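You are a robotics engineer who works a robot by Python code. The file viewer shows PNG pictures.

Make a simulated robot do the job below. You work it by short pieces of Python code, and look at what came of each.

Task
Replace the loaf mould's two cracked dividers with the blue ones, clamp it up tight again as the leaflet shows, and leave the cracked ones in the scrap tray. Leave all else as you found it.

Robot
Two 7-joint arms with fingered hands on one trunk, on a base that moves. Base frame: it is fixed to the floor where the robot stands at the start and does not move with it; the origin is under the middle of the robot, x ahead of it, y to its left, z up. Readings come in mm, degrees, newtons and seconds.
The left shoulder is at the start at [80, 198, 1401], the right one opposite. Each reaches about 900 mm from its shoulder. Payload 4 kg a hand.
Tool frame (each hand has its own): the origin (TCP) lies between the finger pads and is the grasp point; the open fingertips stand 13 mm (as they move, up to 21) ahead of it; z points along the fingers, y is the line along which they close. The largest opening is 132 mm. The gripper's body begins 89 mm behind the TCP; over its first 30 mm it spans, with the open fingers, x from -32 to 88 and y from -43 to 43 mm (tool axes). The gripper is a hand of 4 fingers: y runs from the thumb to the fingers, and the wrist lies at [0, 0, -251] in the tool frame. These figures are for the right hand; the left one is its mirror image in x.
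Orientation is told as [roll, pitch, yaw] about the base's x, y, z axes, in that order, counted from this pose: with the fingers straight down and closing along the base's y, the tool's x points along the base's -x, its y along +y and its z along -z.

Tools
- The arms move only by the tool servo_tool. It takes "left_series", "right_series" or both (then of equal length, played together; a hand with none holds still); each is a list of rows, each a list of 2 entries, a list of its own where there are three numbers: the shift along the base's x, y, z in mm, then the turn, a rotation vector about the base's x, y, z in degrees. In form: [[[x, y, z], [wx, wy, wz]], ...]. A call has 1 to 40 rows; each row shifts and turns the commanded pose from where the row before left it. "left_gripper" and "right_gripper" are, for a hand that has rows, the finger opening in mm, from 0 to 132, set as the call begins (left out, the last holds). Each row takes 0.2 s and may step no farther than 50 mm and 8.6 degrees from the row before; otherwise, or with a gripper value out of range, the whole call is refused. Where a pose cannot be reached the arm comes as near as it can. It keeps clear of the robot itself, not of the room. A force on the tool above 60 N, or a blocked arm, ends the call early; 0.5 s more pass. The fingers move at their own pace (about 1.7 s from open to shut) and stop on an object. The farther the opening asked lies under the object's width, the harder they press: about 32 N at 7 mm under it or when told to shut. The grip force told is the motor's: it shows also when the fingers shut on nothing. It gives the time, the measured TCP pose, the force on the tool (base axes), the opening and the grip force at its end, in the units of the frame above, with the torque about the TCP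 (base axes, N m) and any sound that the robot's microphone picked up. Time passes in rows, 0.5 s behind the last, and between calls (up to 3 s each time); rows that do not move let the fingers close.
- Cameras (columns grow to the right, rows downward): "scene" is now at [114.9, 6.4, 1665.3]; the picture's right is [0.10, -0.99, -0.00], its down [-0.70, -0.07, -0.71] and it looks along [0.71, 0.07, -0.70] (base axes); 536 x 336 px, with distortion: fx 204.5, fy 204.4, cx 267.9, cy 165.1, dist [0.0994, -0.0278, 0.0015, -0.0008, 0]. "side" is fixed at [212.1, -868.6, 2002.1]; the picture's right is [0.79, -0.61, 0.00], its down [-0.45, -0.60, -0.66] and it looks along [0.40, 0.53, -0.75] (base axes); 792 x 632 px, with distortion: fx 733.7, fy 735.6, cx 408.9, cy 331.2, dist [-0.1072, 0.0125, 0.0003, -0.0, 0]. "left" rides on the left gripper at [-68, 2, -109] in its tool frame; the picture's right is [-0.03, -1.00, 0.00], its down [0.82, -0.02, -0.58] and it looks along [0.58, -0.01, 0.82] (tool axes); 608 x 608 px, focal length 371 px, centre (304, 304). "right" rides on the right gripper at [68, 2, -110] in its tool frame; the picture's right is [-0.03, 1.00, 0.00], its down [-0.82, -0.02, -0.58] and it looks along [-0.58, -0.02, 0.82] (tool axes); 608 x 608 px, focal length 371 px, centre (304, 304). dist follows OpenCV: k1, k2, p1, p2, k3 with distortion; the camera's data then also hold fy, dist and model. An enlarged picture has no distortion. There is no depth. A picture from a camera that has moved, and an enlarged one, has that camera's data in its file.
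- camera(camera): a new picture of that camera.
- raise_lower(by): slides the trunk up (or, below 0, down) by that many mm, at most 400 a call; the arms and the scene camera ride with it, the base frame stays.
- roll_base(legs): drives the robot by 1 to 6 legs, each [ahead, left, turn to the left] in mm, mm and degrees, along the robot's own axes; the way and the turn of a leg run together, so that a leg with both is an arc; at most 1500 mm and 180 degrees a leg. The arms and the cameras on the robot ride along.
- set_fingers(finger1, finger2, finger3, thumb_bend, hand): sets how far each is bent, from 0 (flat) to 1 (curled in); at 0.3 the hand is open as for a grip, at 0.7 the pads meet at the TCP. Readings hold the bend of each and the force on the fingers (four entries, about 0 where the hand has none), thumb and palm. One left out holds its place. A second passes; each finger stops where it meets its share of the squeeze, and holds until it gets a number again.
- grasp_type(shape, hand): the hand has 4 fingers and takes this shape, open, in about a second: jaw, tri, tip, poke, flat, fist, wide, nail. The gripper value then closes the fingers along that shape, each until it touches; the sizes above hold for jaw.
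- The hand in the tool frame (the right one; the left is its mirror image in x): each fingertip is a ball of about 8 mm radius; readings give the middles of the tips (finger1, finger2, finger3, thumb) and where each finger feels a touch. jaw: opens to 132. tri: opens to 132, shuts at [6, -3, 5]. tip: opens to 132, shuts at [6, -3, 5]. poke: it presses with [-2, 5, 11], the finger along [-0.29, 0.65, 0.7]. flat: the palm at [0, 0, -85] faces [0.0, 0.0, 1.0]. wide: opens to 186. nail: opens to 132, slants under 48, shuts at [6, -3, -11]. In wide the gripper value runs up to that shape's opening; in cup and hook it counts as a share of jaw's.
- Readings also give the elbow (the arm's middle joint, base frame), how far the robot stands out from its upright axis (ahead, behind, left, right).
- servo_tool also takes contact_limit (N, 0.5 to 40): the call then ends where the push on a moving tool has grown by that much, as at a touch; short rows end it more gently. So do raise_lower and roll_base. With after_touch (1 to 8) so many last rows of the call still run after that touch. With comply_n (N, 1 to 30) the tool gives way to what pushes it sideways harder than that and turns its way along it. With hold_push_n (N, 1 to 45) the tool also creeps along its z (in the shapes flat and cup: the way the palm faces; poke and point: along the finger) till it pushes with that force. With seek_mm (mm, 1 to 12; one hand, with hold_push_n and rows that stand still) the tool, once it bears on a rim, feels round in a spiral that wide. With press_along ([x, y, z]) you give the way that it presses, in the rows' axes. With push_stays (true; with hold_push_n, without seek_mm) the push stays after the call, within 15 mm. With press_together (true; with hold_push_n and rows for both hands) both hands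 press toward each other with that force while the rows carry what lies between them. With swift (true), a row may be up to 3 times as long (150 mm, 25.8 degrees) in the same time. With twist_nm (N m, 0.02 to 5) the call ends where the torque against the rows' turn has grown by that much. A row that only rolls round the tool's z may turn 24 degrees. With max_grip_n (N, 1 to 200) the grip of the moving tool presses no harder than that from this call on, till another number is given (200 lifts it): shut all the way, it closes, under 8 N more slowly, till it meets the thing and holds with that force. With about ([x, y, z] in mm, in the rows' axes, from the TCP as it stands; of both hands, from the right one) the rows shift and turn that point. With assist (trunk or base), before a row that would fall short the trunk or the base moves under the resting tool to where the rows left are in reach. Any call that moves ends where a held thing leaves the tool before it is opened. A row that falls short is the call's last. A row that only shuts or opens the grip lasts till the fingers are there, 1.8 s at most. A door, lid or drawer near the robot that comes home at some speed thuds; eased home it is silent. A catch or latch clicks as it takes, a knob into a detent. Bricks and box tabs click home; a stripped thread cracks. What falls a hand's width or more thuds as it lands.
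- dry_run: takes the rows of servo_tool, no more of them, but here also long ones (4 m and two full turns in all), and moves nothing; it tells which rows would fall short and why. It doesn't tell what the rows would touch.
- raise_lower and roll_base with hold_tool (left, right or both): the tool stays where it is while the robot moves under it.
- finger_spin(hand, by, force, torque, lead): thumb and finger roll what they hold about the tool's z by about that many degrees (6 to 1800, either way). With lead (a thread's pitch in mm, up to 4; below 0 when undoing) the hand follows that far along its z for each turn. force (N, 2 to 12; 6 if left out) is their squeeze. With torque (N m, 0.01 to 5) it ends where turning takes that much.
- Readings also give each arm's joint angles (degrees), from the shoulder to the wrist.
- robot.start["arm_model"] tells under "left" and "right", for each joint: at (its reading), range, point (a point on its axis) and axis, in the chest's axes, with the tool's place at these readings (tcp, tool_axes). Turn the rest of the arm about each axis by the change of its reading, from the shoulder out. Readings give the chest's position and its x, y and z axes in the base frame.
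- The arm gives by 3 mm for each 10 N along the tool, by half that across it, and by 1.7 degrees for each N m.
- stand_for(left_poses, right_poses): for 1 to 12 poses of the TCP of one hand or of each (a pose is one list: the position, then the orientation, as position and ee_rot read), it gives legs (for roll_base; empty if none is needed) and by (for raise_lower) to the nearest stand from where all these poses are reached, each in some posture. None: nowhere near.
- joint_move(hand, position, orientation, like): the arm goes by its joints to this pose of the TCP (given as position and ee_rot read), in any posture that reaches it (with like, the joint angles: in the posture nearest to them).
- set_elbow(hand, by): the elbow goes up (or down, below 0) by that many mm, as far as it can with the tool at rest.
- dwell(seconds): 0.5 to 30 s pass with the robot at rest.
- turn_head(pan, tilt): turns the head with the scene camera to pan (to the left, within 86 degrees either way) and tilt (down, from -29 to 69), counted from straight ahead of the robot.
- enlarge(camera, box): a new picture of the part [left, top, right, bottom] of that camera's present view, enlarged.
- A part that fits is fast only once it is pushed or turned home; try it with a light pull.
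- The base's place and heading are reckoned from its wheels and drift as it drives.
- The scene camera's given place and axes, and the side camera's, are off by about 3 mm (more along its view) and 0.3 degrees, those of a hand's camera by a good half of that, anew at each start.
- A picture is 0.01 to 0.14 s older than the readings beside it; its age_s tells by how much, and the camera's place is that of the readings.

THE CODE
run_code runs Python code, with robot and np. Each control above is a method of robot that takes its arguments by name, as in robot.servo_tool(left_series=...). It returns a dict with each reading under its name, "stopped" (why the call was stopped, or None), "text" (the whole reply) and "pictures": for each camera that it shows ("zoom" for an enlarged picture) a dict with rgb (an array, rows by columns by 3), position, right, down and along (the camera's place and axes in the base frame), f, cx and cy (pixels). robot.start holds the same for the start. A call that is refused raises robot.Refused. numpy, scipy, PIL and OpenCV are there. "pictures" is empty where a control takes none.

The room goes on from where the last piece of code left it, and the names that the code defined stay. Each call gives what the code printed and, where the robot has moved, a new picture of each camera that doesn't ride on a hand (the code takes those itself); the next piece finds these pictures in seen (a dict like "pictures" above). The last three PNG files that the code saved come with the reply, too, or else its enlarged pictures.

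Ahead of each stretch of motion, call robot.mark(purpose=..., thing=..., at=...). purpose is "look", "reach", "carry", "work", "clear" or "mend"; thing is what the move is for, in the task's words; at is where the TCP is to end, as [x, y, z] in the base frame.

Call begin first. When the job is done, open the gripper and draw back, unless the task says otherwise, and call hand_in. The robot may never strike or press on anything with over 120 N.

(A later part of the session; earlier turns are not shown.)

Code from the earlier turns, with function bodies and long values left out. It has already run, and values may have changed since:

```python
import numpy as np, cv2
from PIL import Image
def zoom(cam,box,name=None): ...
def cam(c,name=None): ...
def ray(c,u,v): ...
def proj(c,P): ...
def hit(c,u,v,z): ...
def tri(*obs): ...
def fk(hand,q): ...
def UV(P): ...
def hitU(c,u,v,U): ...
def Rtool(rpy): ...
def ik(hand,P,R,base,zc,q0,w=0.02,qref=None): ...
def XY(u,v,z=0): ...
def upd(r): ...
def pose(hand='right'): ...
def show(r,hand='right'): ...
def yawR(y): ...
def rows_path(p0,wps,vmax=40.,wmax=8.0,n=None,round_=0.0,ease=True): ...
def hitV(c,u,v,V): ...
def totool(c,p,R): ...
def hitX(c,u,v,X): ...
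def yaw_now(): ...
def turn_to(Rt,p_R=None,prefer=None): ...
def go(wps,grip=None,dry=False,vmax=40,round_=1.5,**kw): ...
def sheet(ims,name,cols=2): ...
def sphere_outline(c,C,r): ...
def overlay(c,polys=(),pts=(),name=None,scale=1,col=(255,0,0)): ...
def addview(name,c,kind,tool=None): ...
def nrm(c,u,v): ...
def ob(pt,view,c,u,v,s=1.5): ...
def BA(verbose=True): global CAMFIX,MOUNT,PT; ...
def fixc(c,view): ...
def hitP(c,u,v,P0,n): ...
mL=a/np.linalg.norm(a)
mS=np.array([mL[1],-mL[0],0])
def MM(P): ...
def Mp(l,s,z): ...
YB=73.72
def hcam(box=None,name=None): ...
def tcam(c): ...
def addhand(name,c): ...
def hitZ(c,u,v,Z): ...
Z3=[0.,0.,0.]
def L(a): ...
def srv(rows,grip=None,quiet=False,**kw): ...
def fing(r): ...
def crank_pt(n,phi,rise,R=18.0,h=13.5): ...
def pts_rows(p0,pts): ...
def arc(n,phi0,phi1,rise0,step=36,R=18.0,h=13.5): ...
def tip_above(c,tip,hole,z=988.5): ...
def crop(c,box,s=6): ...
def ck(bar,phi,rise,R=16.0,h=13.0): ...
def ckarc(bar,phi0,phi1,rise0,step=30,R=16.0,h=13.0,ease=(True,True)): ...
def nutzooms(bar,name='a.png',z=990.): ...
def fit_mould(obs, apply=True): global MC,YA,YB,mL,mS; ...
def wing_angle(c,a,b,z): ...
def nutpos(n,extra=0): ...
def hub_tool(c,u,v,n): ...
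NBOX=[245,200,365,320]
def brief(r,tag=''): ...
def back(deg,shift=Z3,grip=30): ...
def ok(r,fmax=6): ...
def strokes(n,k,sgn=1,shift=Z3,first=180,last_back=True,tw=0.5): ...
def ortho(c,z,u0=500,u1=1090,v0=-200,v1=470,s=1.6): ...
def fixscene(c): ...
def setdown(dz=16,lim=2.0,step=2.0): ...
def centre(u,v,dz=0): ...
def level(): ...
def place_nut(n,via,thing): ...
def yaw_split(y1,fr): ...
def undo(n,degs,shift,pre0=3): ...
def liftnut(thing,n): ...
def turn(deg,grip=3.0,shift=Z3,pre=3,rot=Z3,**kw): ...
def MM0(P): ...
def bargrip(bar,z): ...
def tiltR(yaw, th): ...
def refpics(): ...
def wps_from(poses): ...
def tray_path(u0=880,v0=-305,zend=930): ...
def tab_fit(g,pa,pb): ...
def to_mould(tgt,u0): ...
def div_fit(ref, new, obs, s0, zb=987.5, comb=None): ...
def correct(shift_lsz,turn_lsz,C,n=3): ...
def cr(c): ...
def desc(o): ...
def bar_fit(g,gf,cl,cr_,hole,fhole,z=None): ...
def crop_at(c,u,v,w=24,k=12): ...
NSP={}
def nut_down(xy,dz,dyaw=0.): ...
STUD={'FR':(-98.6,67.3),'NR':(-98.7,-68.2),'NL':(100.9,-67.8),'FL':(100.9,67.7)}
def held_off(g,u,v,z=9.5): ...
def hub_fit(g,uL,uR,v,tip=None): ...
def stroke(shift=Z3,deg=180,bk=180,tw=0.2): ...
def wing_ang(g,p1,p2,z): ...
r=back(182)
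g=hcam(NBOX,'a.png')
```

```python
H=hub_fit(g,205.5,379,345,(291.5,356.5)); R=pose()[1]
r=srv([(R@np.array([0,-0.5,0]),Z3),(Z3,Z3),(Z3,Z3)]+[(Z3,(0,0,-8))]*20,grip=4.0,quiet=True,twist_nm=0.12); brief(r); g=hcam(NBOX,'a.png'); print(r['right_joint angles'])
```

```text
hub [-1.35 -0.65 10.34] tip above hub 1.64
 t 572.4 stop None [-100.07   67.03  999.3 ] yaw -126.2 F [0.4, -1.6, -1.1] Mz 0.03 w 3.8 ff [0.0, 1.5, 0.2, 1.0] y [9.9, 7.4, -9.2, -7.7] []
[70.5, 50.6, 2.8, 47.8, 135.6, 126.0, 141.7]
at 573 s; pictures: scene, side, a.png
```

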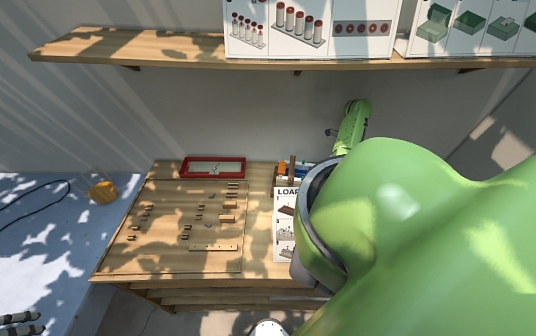

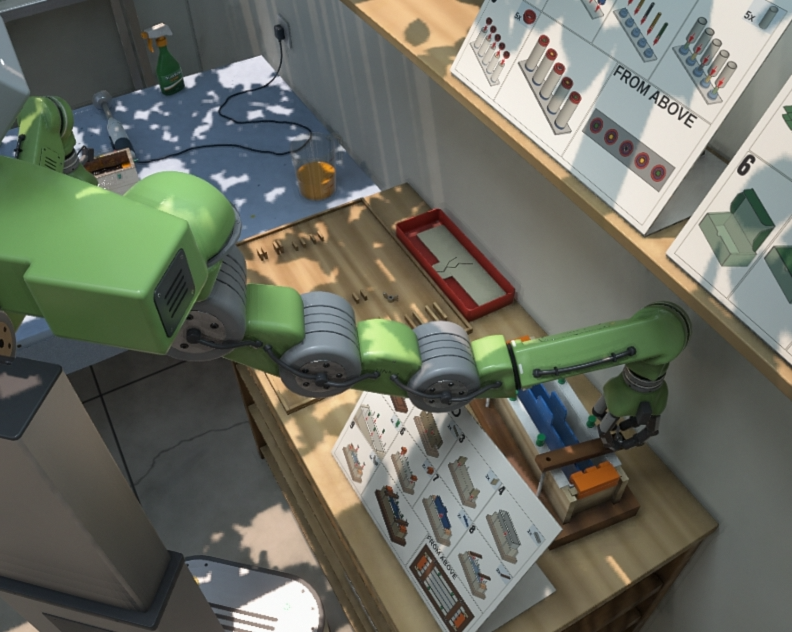

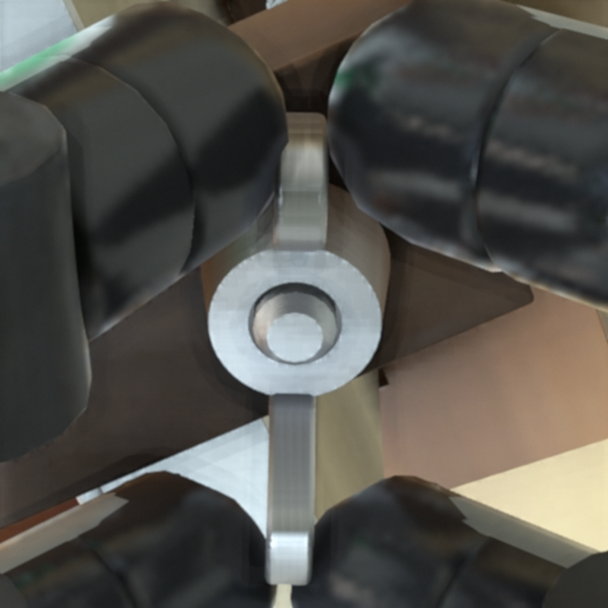

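```python
H=hub_fit(g,208,382,322,(294.5,336)); s=zoom('side',[515,410,645,510],'b.png'); gf=hcam(None,'a.png'); print(r['text'][-600:])
```

```text
hub [ 0.18 -0.41 10.96] tip above hub 2.03
gertips: [[17.7, 9.9, 5.0], [-18.2, 7.4, 4.5], [-17.8, -9.2, 6.2], [18.3, -7.7, 3.8]]
right_touch: [-, [-16.3, -0.2, 4.3], -, [18.0, -1.0, 4.2]]
right_joint angles: [70.5, 50.6, 2.8, 47.8, 135.6, 126.0, 141.7]
right_elbow: [617.2, -405.4, 1229.9]
right joints allow a turn about the tool's z of: [30.0, -320.0]
trunk travel left (down, up): [-817.0, 23.0]
robot x, y, heading: [178.9, -161.6, 40.6]
stands out: [614.0, 275.0, 384.0, 814.0]
chest position: [183.0, -162.1, 1408.0]
chest axes: [[0.7603, 0.6495, -0.0021], [-0.6495, 0.7604, 0.0018], [0.0028, -0.0001, 1.0]]
head pan, tilt: [-48.1, 48.0]
at 576 s; pictures: b.png, a.png
```

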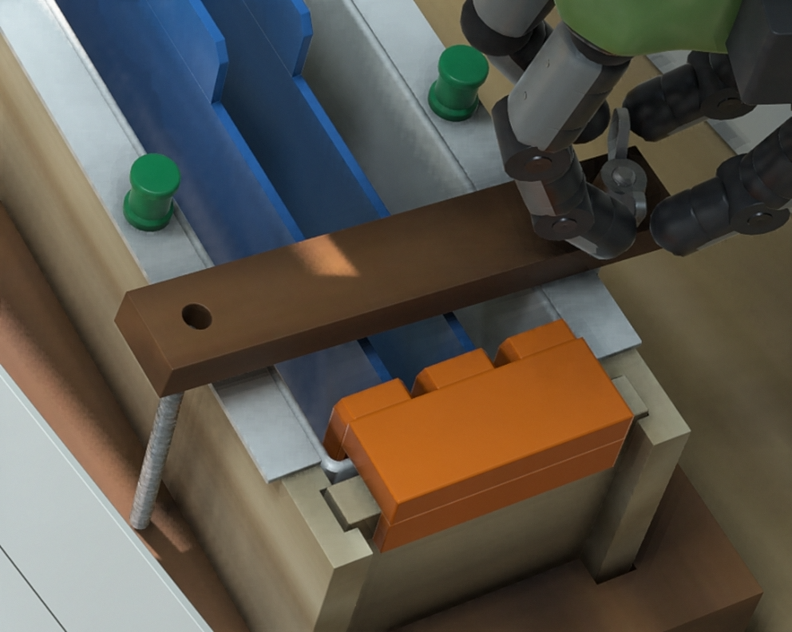

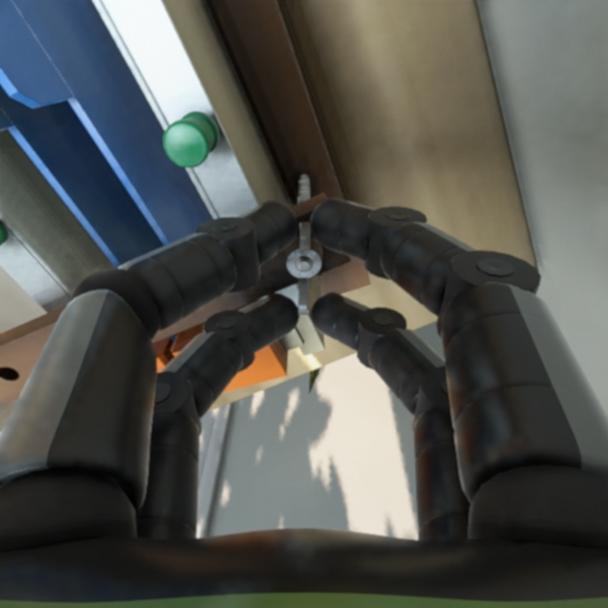

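```python
robot.mark(purpose='mend',thing='wing nut (far right)',at=L(pose()[0]))
r=srv([(Z3,(0,0,10))]+[(Z3,(0,0,16))]*10,quiet=True,twist_nm=0.2); brief(r); g=hcam(NBOX,'a.png'); s=zoom('side',[515,410,645,510],'b.png')
```

```text
t 578.8 stop None [-98.77  66.86 999.4 ] yaw 43.9 F [0.3, 0.2, 0.1] Mz -0.04 w 3.5 ff [1.3, 0.0, 1.4, 0.1] y [8.7, 10.1, -10.4, -10.1] []
at 579 s; pictures: scene, side, a.png, b.png
```

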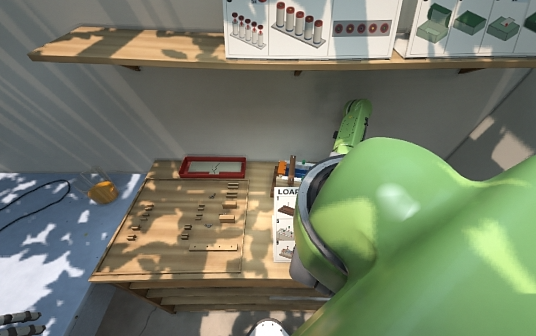

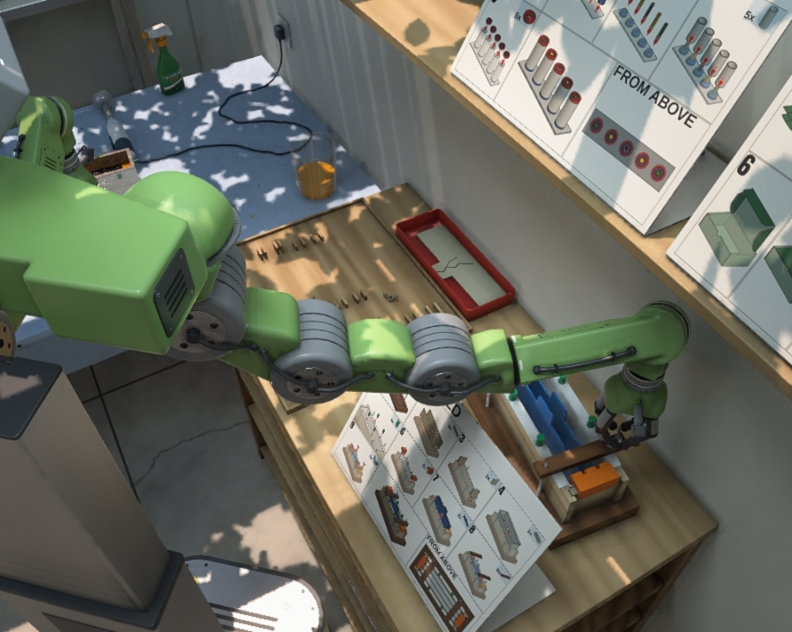

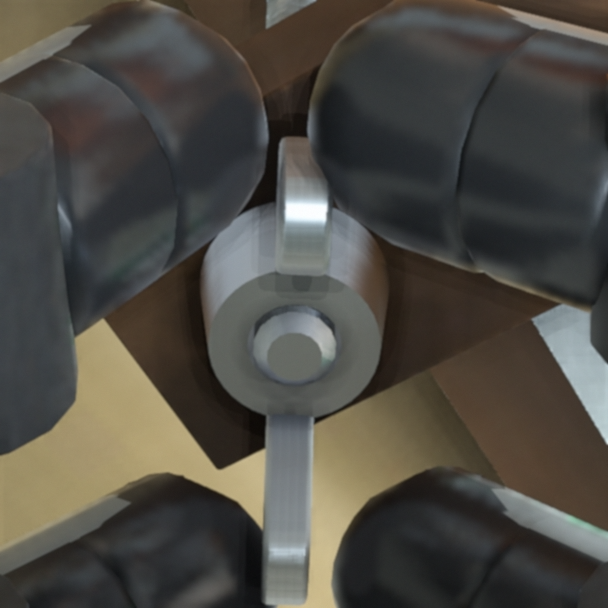

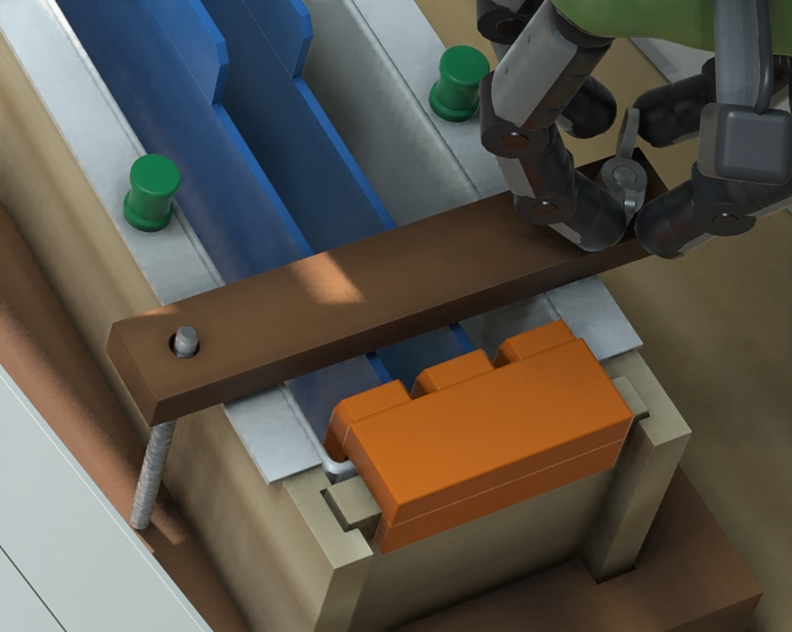

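```python
r=srv([(Z3,(0,0,15))]*3,quiet=True,twist_nm=0.2); brief(r); s=zoom('side',[515,410,645,510],'b.png'); s2=zoom('side',[465,315,595,415],'c.png'); g=hcam(NBOX,'a.png')
```

```text
t 579.9 stop None [-98.97  67.24 999.9 ] yaw 89.0 F [0.8, -0.1, -0.3] Mz -0.03 w 4.0 ff [0.8, 0.1, 1.6, 0.0] y [10.4, 10.1, -10.4, -10.1] []
at 580 s; pictures: scene, side, b.png, c.png, a.png
```

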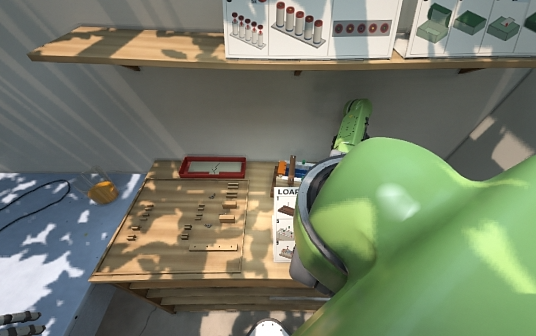

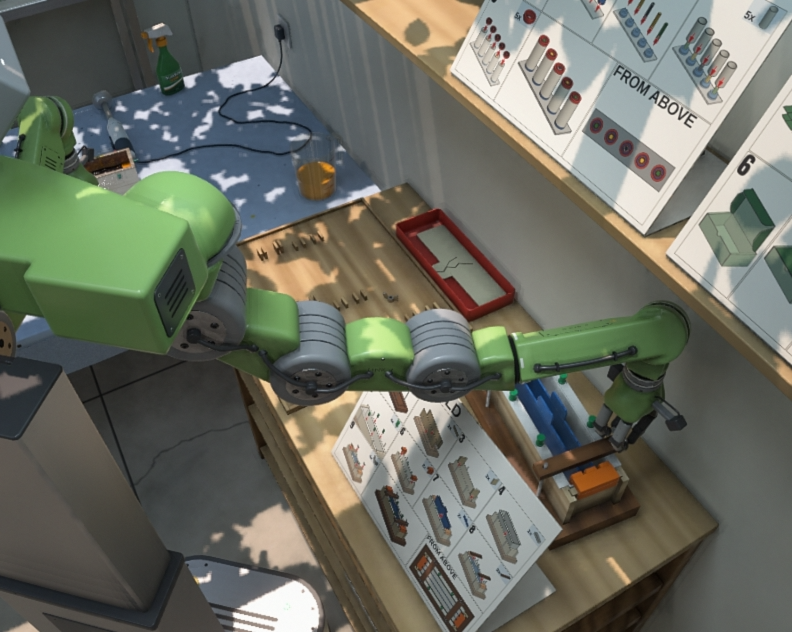

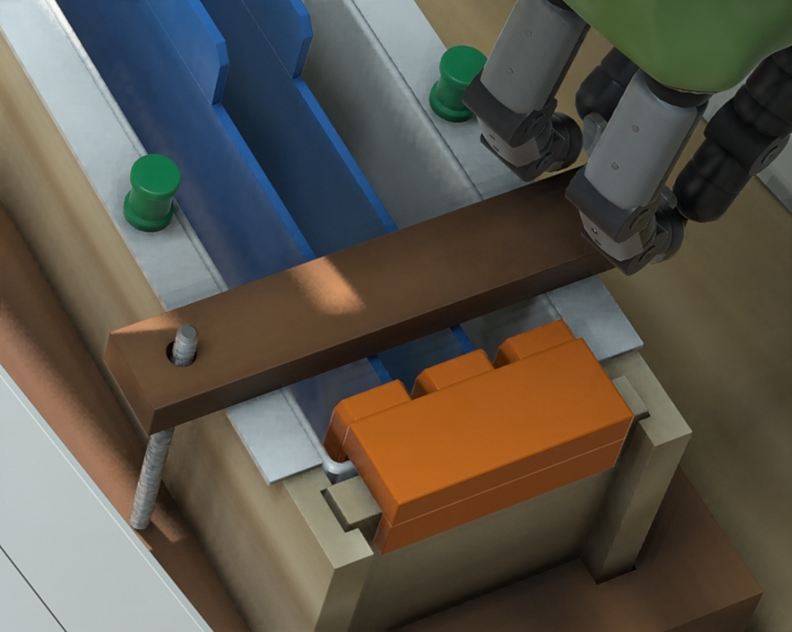

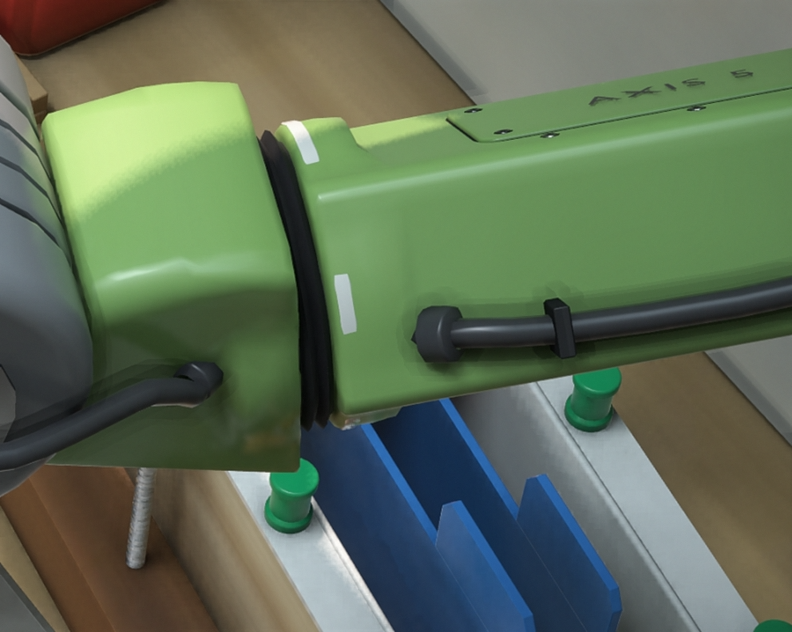

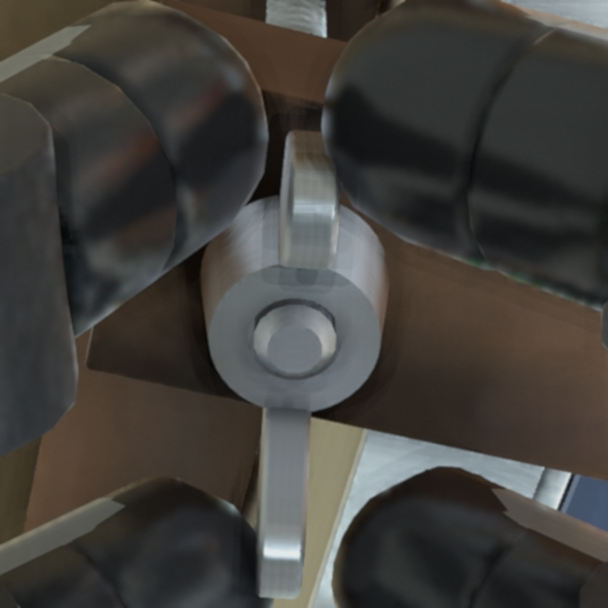

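```python
WING={'FR':84.0}
c=zoom('scene',[190,185,250,240]); C=fixscene(c); im=np.ascontiguousarray(c['rgb']).copy()
NSP['NL']=(XY(743.4,77.6,865.5),84.5)
for k in ('FL','NL','NR'):
    u,v=proj(C,NSP[k][0]); cv2.circle(im,(int(u),int(v)),3,(255,0,0),1)
Image.fromarray(im).save('a.png')
```

```text
at 580 s; pictures: a.png
```

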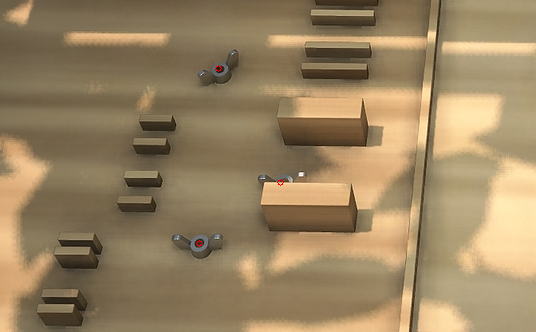

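```python
for k in ('FL','NL','NR'): print(k,UV(NSP[k][0]),proj(C,NSP[k][0]))
print(UV(hit(C,199,243,865.5)))
```

```text
FL [839.05 139.15 865.5 ] [218.88  68.89]
NL [743.4  77.6 865.5] [281.   182.46]
NR [697.15 126.75 865.5 ] [199.18 243.12]
[697.17 126.86 865.5 ]
at 580 s; pictures: none, as the robot has not moved
```

```python
p=pose()[0]; robot.mark(purpose='clear',thing='wing nut (far right)',at=L(p+[0,0,22]))
r=srv([(Z3,Z3),((0,0,3),Z3),((0,0,8),Z3),((0,0,12),Z3)],grip=30,quiet=True); brief(r)
P,yw=NSP['NR']; p=pose()[0]
wp=wps_from([(p+[0,0,12]+22*mL-5*mS,yawR(88)),(XY(915,-300,1037),yawR(87)),(XY(860,-90,1030),yawR(85)),(XY(755,85,980),yawR(yw)),(np.r_[P[:2],925],yawR(yw)),(np.r_[P[:2],894],yawR(yw))])
if ok(r) and go(wp,dry=True,vmax=40,round_=.8):
    robot.mark(purpose='reach',thing='wing nut (near right)',at=L(np.r_[P[:2],874]))
    r=go(wp,grip=30,vmax=40,round_=.8); print(UV(pose()[0]))
    g=hcam([245,175,365,295]); gf=hcam(None); sheet([g['rgb'],gf['rgb']],'a.png',2)
    s=zoom('side',[465,320,655,520],'b.png')
```

```text
t 581.6 stop None [ -98.92   65.97 1023.1 ] yaw 88.9 F [0.6, -0.3, 0.5] Mz 0.0 w 30.3 ff [0.0, 0.0, 0.0, 0.1] y [23.9, 23.2, -22.8, -23.0] []
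every row is in reach
t 586.6 stop: None | p [709.2, 32.6, 893.1] rot [-0.2, -0.1, 83.7] F [-0.1, 0.1, -0.2] M [0.03, 0.02, -0.01] w 30.4 g 0.0
   q [-0.2, 6.5, 25.6, 69.5, 135.1, 126.5, 2.2] elbow [475.6, -169.9, 1117.7] chest [182.5, -159.2, 1409.1]
[698.66 126.11 893.1 ]
at 587 s; pictures: scene, side, a.png, b.png
```

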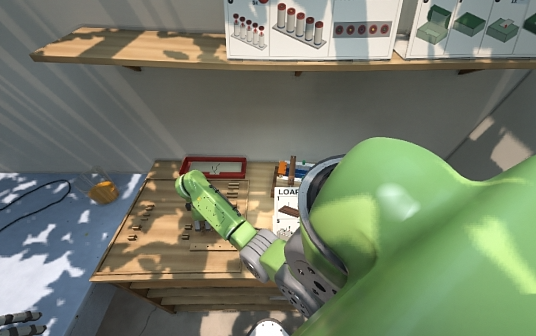

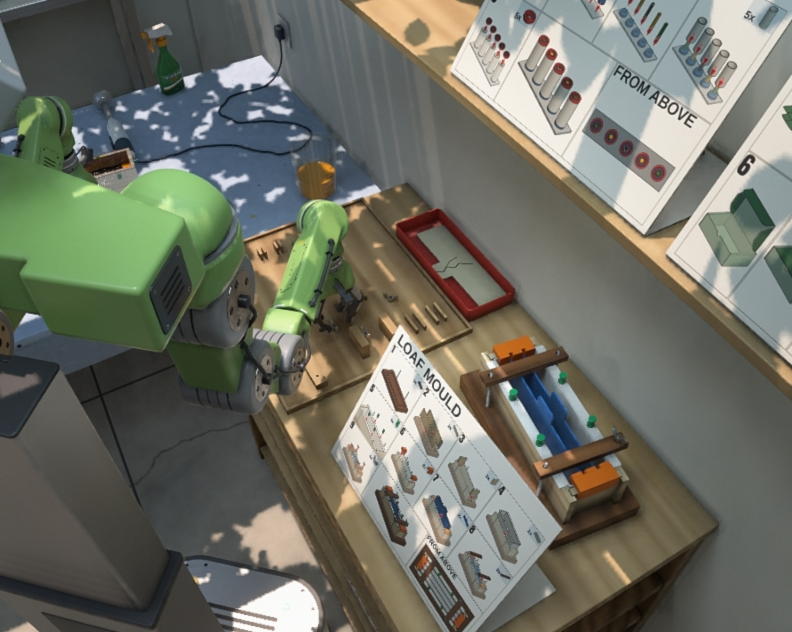

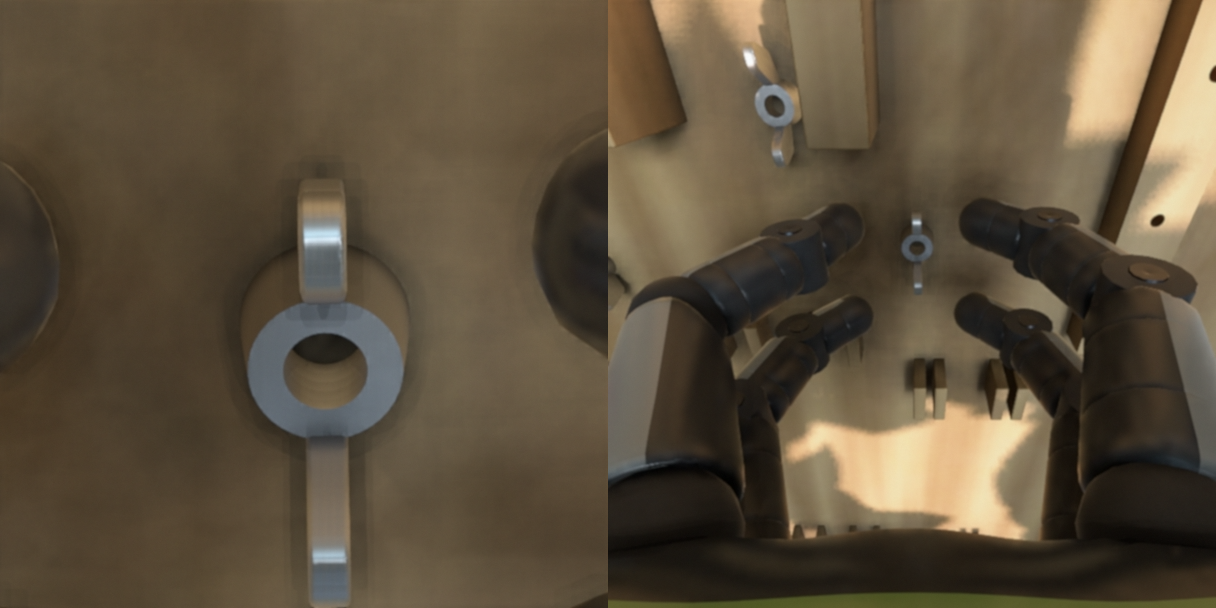

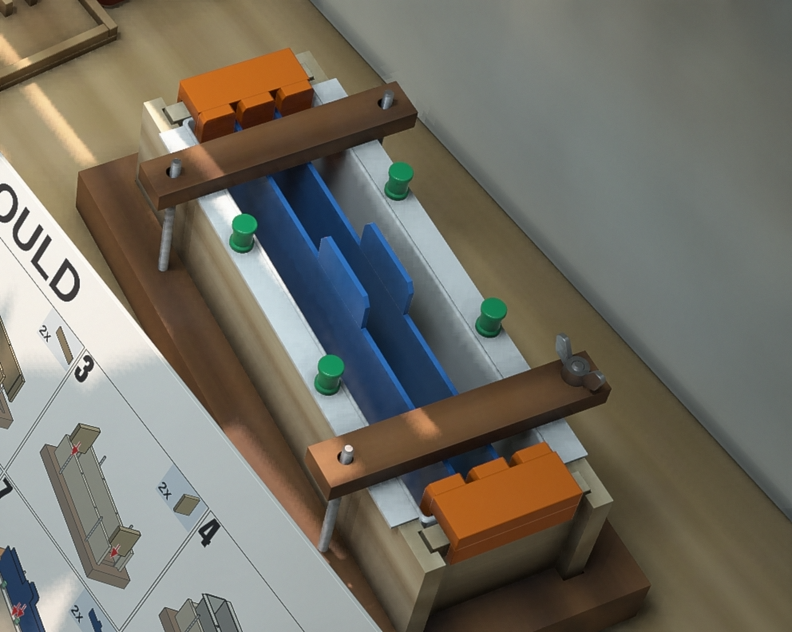

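```python
H=hub_fit(g,248,403.5,370); zh=pose()[0][2]-865.5; H2=hitZ(tcam(g),325.7,370,(zh+H[2])/2); print(zh,H2); wing_ang(g,(322,240),(330,560),H2[2]-8.5)
r=nut_down((H2[0],H2[1]-0.8),H2[2]-9.3)
r=srv([(Z3,Z3)]*2,grip=0,max_grip_n=5,quiet=True); brief(r); print(UV(pose()[0]))
g=hcam(NBOX,'a.png')
```

```text
hub [-2.58  1.9  28.72]
27.600000000000023 [-2.3   1.9  28.16]
wings ccw of hand by 0.3 len 27.2
 t 587.7 stop None [ 418.06 -265.86  874.4 ] yaw 83.8 F [0.1, -0.4, 0.1] Mz 0.03 w 18.4 ff [0.1, 0.0, 0.0, 0.0] y [17.3, 17.0, -17.3, -16.9] []
 t 588.9 stop None [ 418.   -265.32  873.9 ] yaw 83.8 F [0.7, 0.8, -0.3] Mz 0.01 w 0.0 ff [4.4, 3.0, 3.0, 4.4] y [8.9, 7.3, -6.7, -6.7] []
[697.48 127.37 873.9 ]
at 589 s; pictures: scene, side, a.png
```

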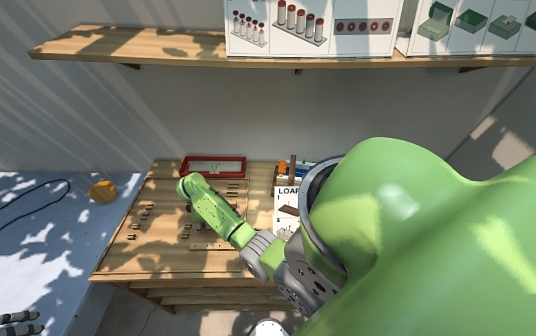

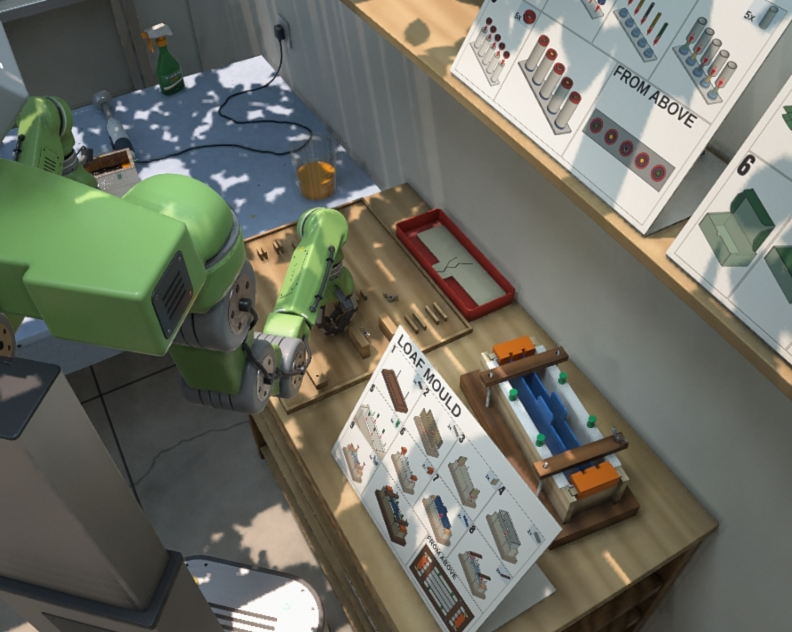

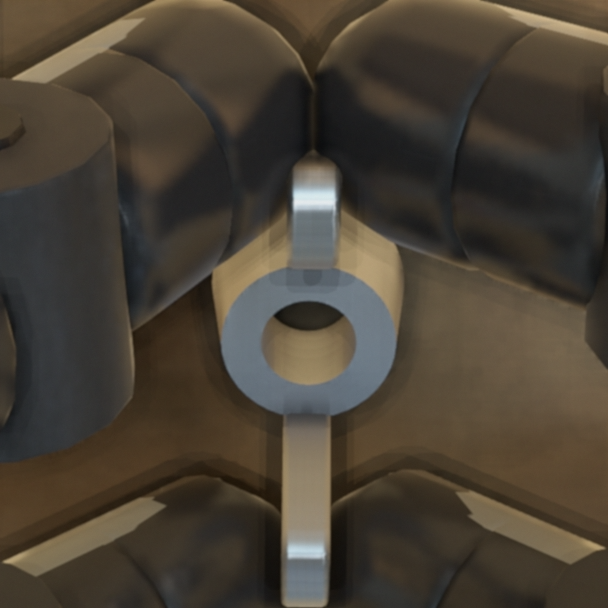

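```python
def carry_nut(n,off,via,name,yaw0):
    Rt=yawR(YB); tgt=Mp(*STUD[n],1015)-Rt@np.array([off[0],off[1],0])
    robot.mark(purpose='carry',thing=name,at=L(tgt-[0,0,12]))
    p=pose()[0]
    wp=wps_from([(p+[0,0,42],yawR(yaw0))]+via+[(tgt+[0,0,13]+6*mL,yawR(YB)),(tgt,yawR(YB))])
    if go(wp,dry=True,vmax=36,round_=.8):
        r=go(wp,vmax=36,round_=.8); brief(r); return r
off=held_off(g,309,343); print(off)
r=carry_nut('NR',off,[(XY(750,85,980),yawR(83)),(XY(845,-90,1033),yawR(79)),(XY(838,-330,1035),yawR(75))],'wing nut (near right)',83.8)
g=hcam(NBOX); g2=hcam([245,140,365,260]); sheet([g['rgb'],g2['rgb']],'a.png',2); s=zoom('side',[520,430,580,480],'b.png')
```

```text
[-0.73  0.57  9.5 ]
every row is in reach
t 594.4 stop: None | p [755.9, -517.4, 1014.4] rot [0.1, 0.2, 73.8] F [0.3, -0.7, -0.1] M [0.03, -0.01, 0.01] w 0.0 g 3.5
   q [74.3, -0.3, 60.7, 48.3, 126.4, 139.4, -71.2] elbow [503.7, -350.3, 1202.8] chest [183.4, -161.9, 1422.1]
 t 594.4 stop None [ -98.79  -67.24 1014.4 ] yaw 73.8 F [0.3, -0.7, -0.1] Mz 0.01 w 0.0 ff [4.0, 2.3, 2.5, 4.1] y [8.1, 7.3, -7.3, -6.7] []
at 594 s; pictures: scene, side, a.png, b.png
```

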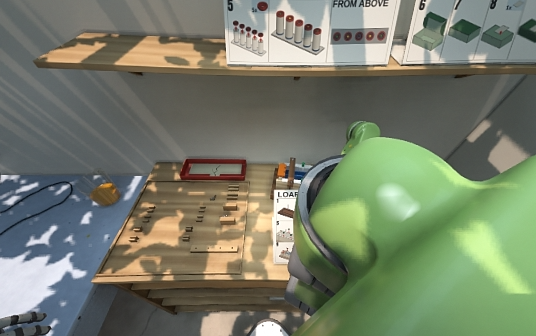

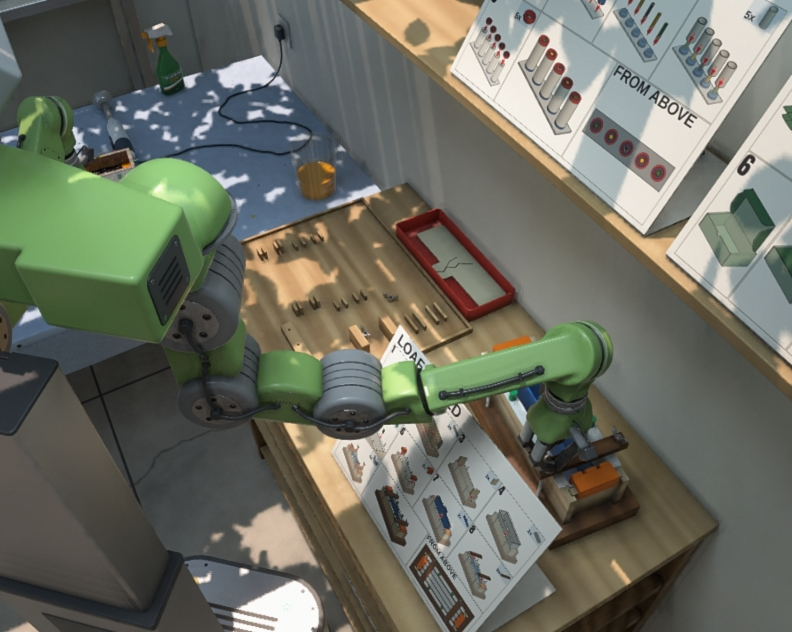

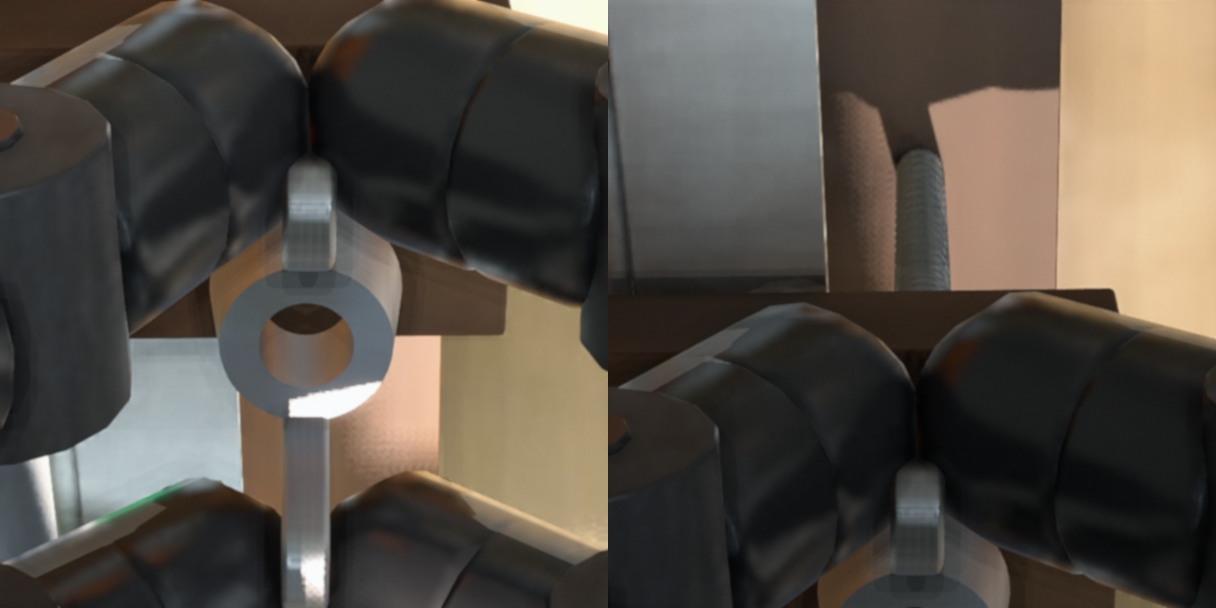

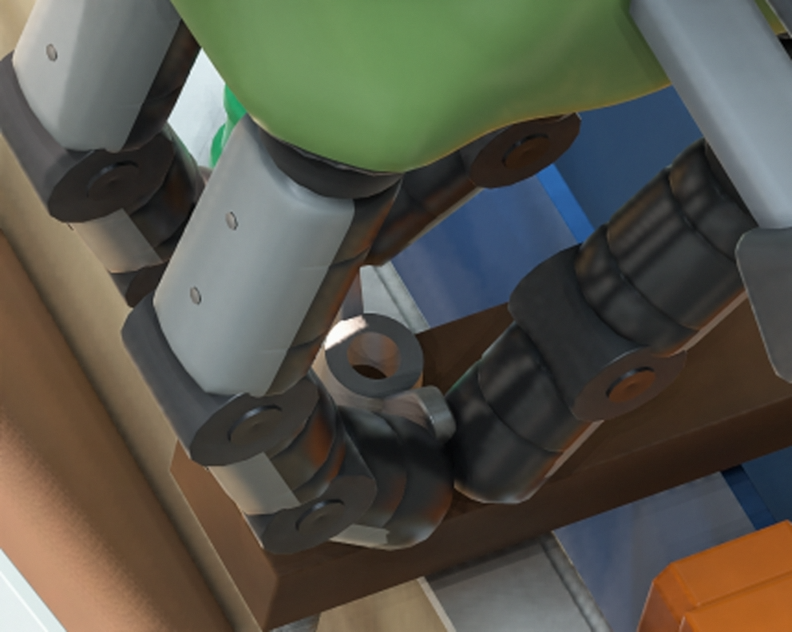

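```python
def stud_off(g,g2,hub,base,shaft):
    H=hit(g,*hub,pose()[0][2]-9.5); b=hit(g2,*base,885); sft=hit(g2,*shaft,929)
    h,b,sft=MM(H),MM(b),MM(sft); print('hub',h,'base',b,'shaft',sft)
    s_=sft[1]+(sft[1]-b[1])*(991-929)/(929-885)*.7
    d=np.array([b[0]-h[0],s_-h[1]]); print('offset l,s',d); return d
d=stud_off(g,g2,(307,345),(312,163),(314.5,288))
print('bar edges',MM(hit(g2,300,353,981)),MM(hit(g,180,337,981)),MM(hit(g,470,335,981)))
```

```text
hub [ -97.94  -67.68 1004.9 ] base [-98.43 -68.58 885.  ] shaft [-97.93 -68.63 929.  ]
offset l,s [-0.49 -1.01]
bar edges [-110.76  -67.52  981.  ] [-85.44 -56.51 981.  ] [-84.94 -81.36 981.  ]
at 594 s; pictures: none, as the robot has not moved
```

```python
def seat_nut(dl,ds):
    d=dl*mL+ds*mS
    r=srv([(d+[0,0,-1.5],Z3)]+[((0,0,-2),Z3)]*3+[((0,0,-1.1),Z3)]*5,contact_limit=1.5,quiet=True); brief(r); return r
r=seat_nut(-0.3,-1.1)
g=hcam(NBOX,'a.png'); s=zoom('side',[520,430,580,480],'b.png')
```

```text
t 597.0 stop stopped in row 9 (right hand): the force on the tool changed by as much as was asked; the commanded pose now lies on the row's line, as far along as the tool got [ -98.36  -67.89 1004.  ] yaw 73.8 F [-0.5, -0.7, -0.4] Mz 0.02 w 0.0 ff [4.0, 1.7, 2.0, 4.0] y [8.1, 7.3, -8.2, -5.9] []
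at 597 s; pictures: scene, side, a.png, b.png
```

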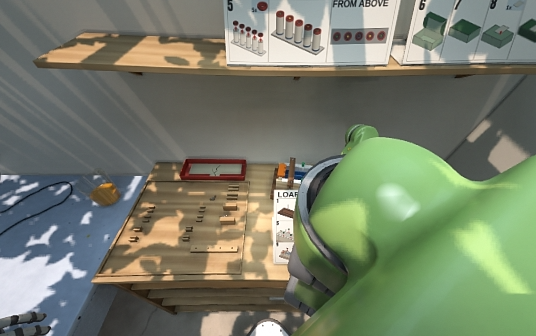

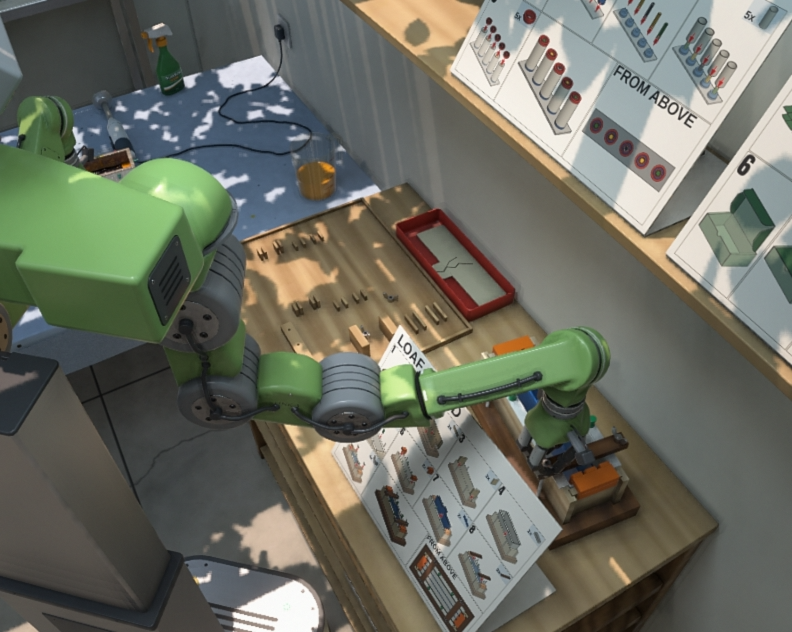

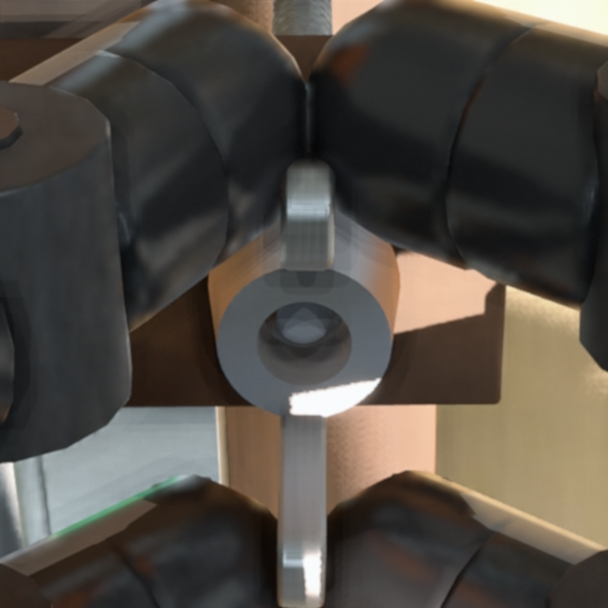

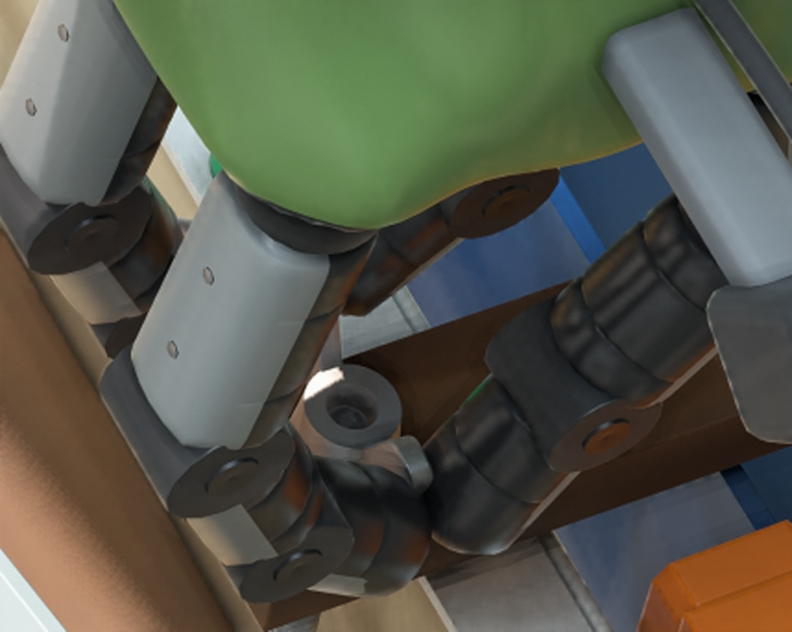

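```python
H=hub_fit(g,216.5,392.5,342,(304,319))
robot.mark(purpose='work',thing='wing nut (near right)',at=L(Mp(*STUD['NR'],999.5)))
R=pose()[1]
r=turn(-180,grip=3.0,shift=R@np.array([-0.1,0.25,0.9]),pre=2,max_grip_n=10); g=hcam(NBOX); ims=[g['rgb']]
if ok(r):
    r=back(184,shift=np.array([0,0,-0.5])); g1=hcam(NBOX); ims.append(g1['rgb'])
sheet(ims,'a.png',2)
```

```text
hub [-0.24  0.26  8.8 ] tip above hub -3.34
turn t 600.0 stop None [ -98.55  -68.56 1002.2 ] yaw -105.9 F [-0.1, 0.5, -0.9] Mz 0.04 w 3.6 ff [0.0, 1.7, 0.0, 0.8] y [9.5, 9.6, -8.7, -8.5] []
back t 603.0 stop None [ -98.17  -68.67 1002.6 ] yaw 78.2 F [0.6, -0.5, -0.3] Mz 0.0 w 30.1 ff [0.1, 0.0, 0.1, 0.0] y [23.7, 22.7, -22.4, -22.7] []
at 603 s; pictures: scene, side, a.png
```

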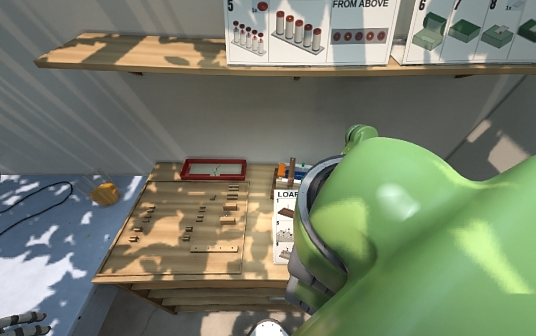

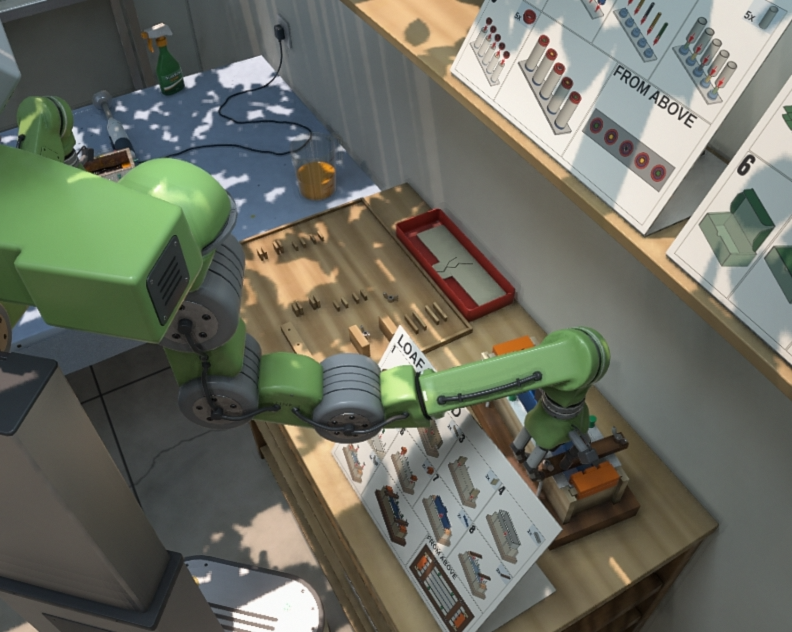

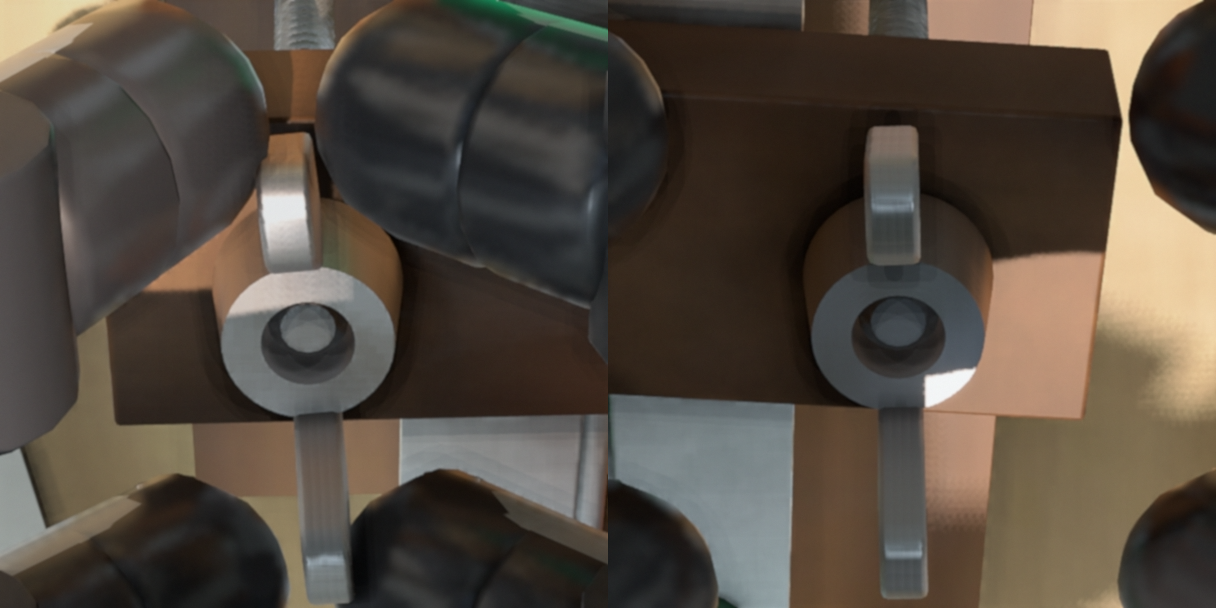

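```python
H=hub_fit(g,220,396,342.5,(307.5,327.5)); H=hub_fit(g1,203,377.5,336,(290.5,321.5))
R=pose()[1]; ims=[]
r=turn(-184,grip=4.0,shift=R@np.array([0.1,-0.6,0]),twist_nm=0.2); ims.append(hcam(NBOX)['rgb'])
for i in range(2):
    if not ok(r): break
    r=back(184,shift=np.array([0,0,-0.5]))
    if not ok(r): break
    r=turn(-184,grip=4.0,twist_nm=0.2); g=hcam(NBOX); ims.append(g['rgb'])
sheet(ims,'a.png',3)
```

```text
hub [-0.28  0.51  8.78] tip above hub -2.16
hub [-0.43 -0.77 10.04] tip above hub -2.12
turn t 606.5 stop None [ -98.59  -68.34 1001.8 ] yaw -106.2 F [1.0, 0.5, -0.7] Mz -0.01 w 2.9 ff [0.1, 1.6, 0.1, 0.8] y [9.7, 10.0, -10.1, -9.8] []
back t 609.4 stop None [ -97.56  -68.74 1002.9 ] yaw 77.9 F [0.1, -0.9, 0.0] Mz 0.01 w 30.9 ff [0.0, 0.0, 0.1, 0.0] y [23.1, 22.7, -22.4, -23.7] []
turn t 614.1 stop None [ -97.83  -68.25 1002.8 ] yaw -106.0 F [0.1, -0.2, -1.6] Mz 0.02 w 5.4 ff [2.7, 3.9, 2.5, 3.3] y [8.2, 6.6, -8.1, -8.0] []
back t 618.2 stop None [ -97.37  -68.8  1003.2 ] yaw 77.8 F [-0.2, 0.2, -0.9] Mz 0.01 w 31.3 ff [0.0, 0.0, 0.0, 0.0] y [21.6, 23.0, -23.1, -22.8] []
turn t 622.1 stop None [ -98.26  -68.64 1001.  ] yaw -106.0 F [-0.3, 0.7, -0.4] Mz 0.03 w 6.7 ff [5.3, 6.9, 6.7, 6.5] y [7.0, 6.8, -7.4, -8.1] []
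at 622 s; pictures: scene, side, a.png
```

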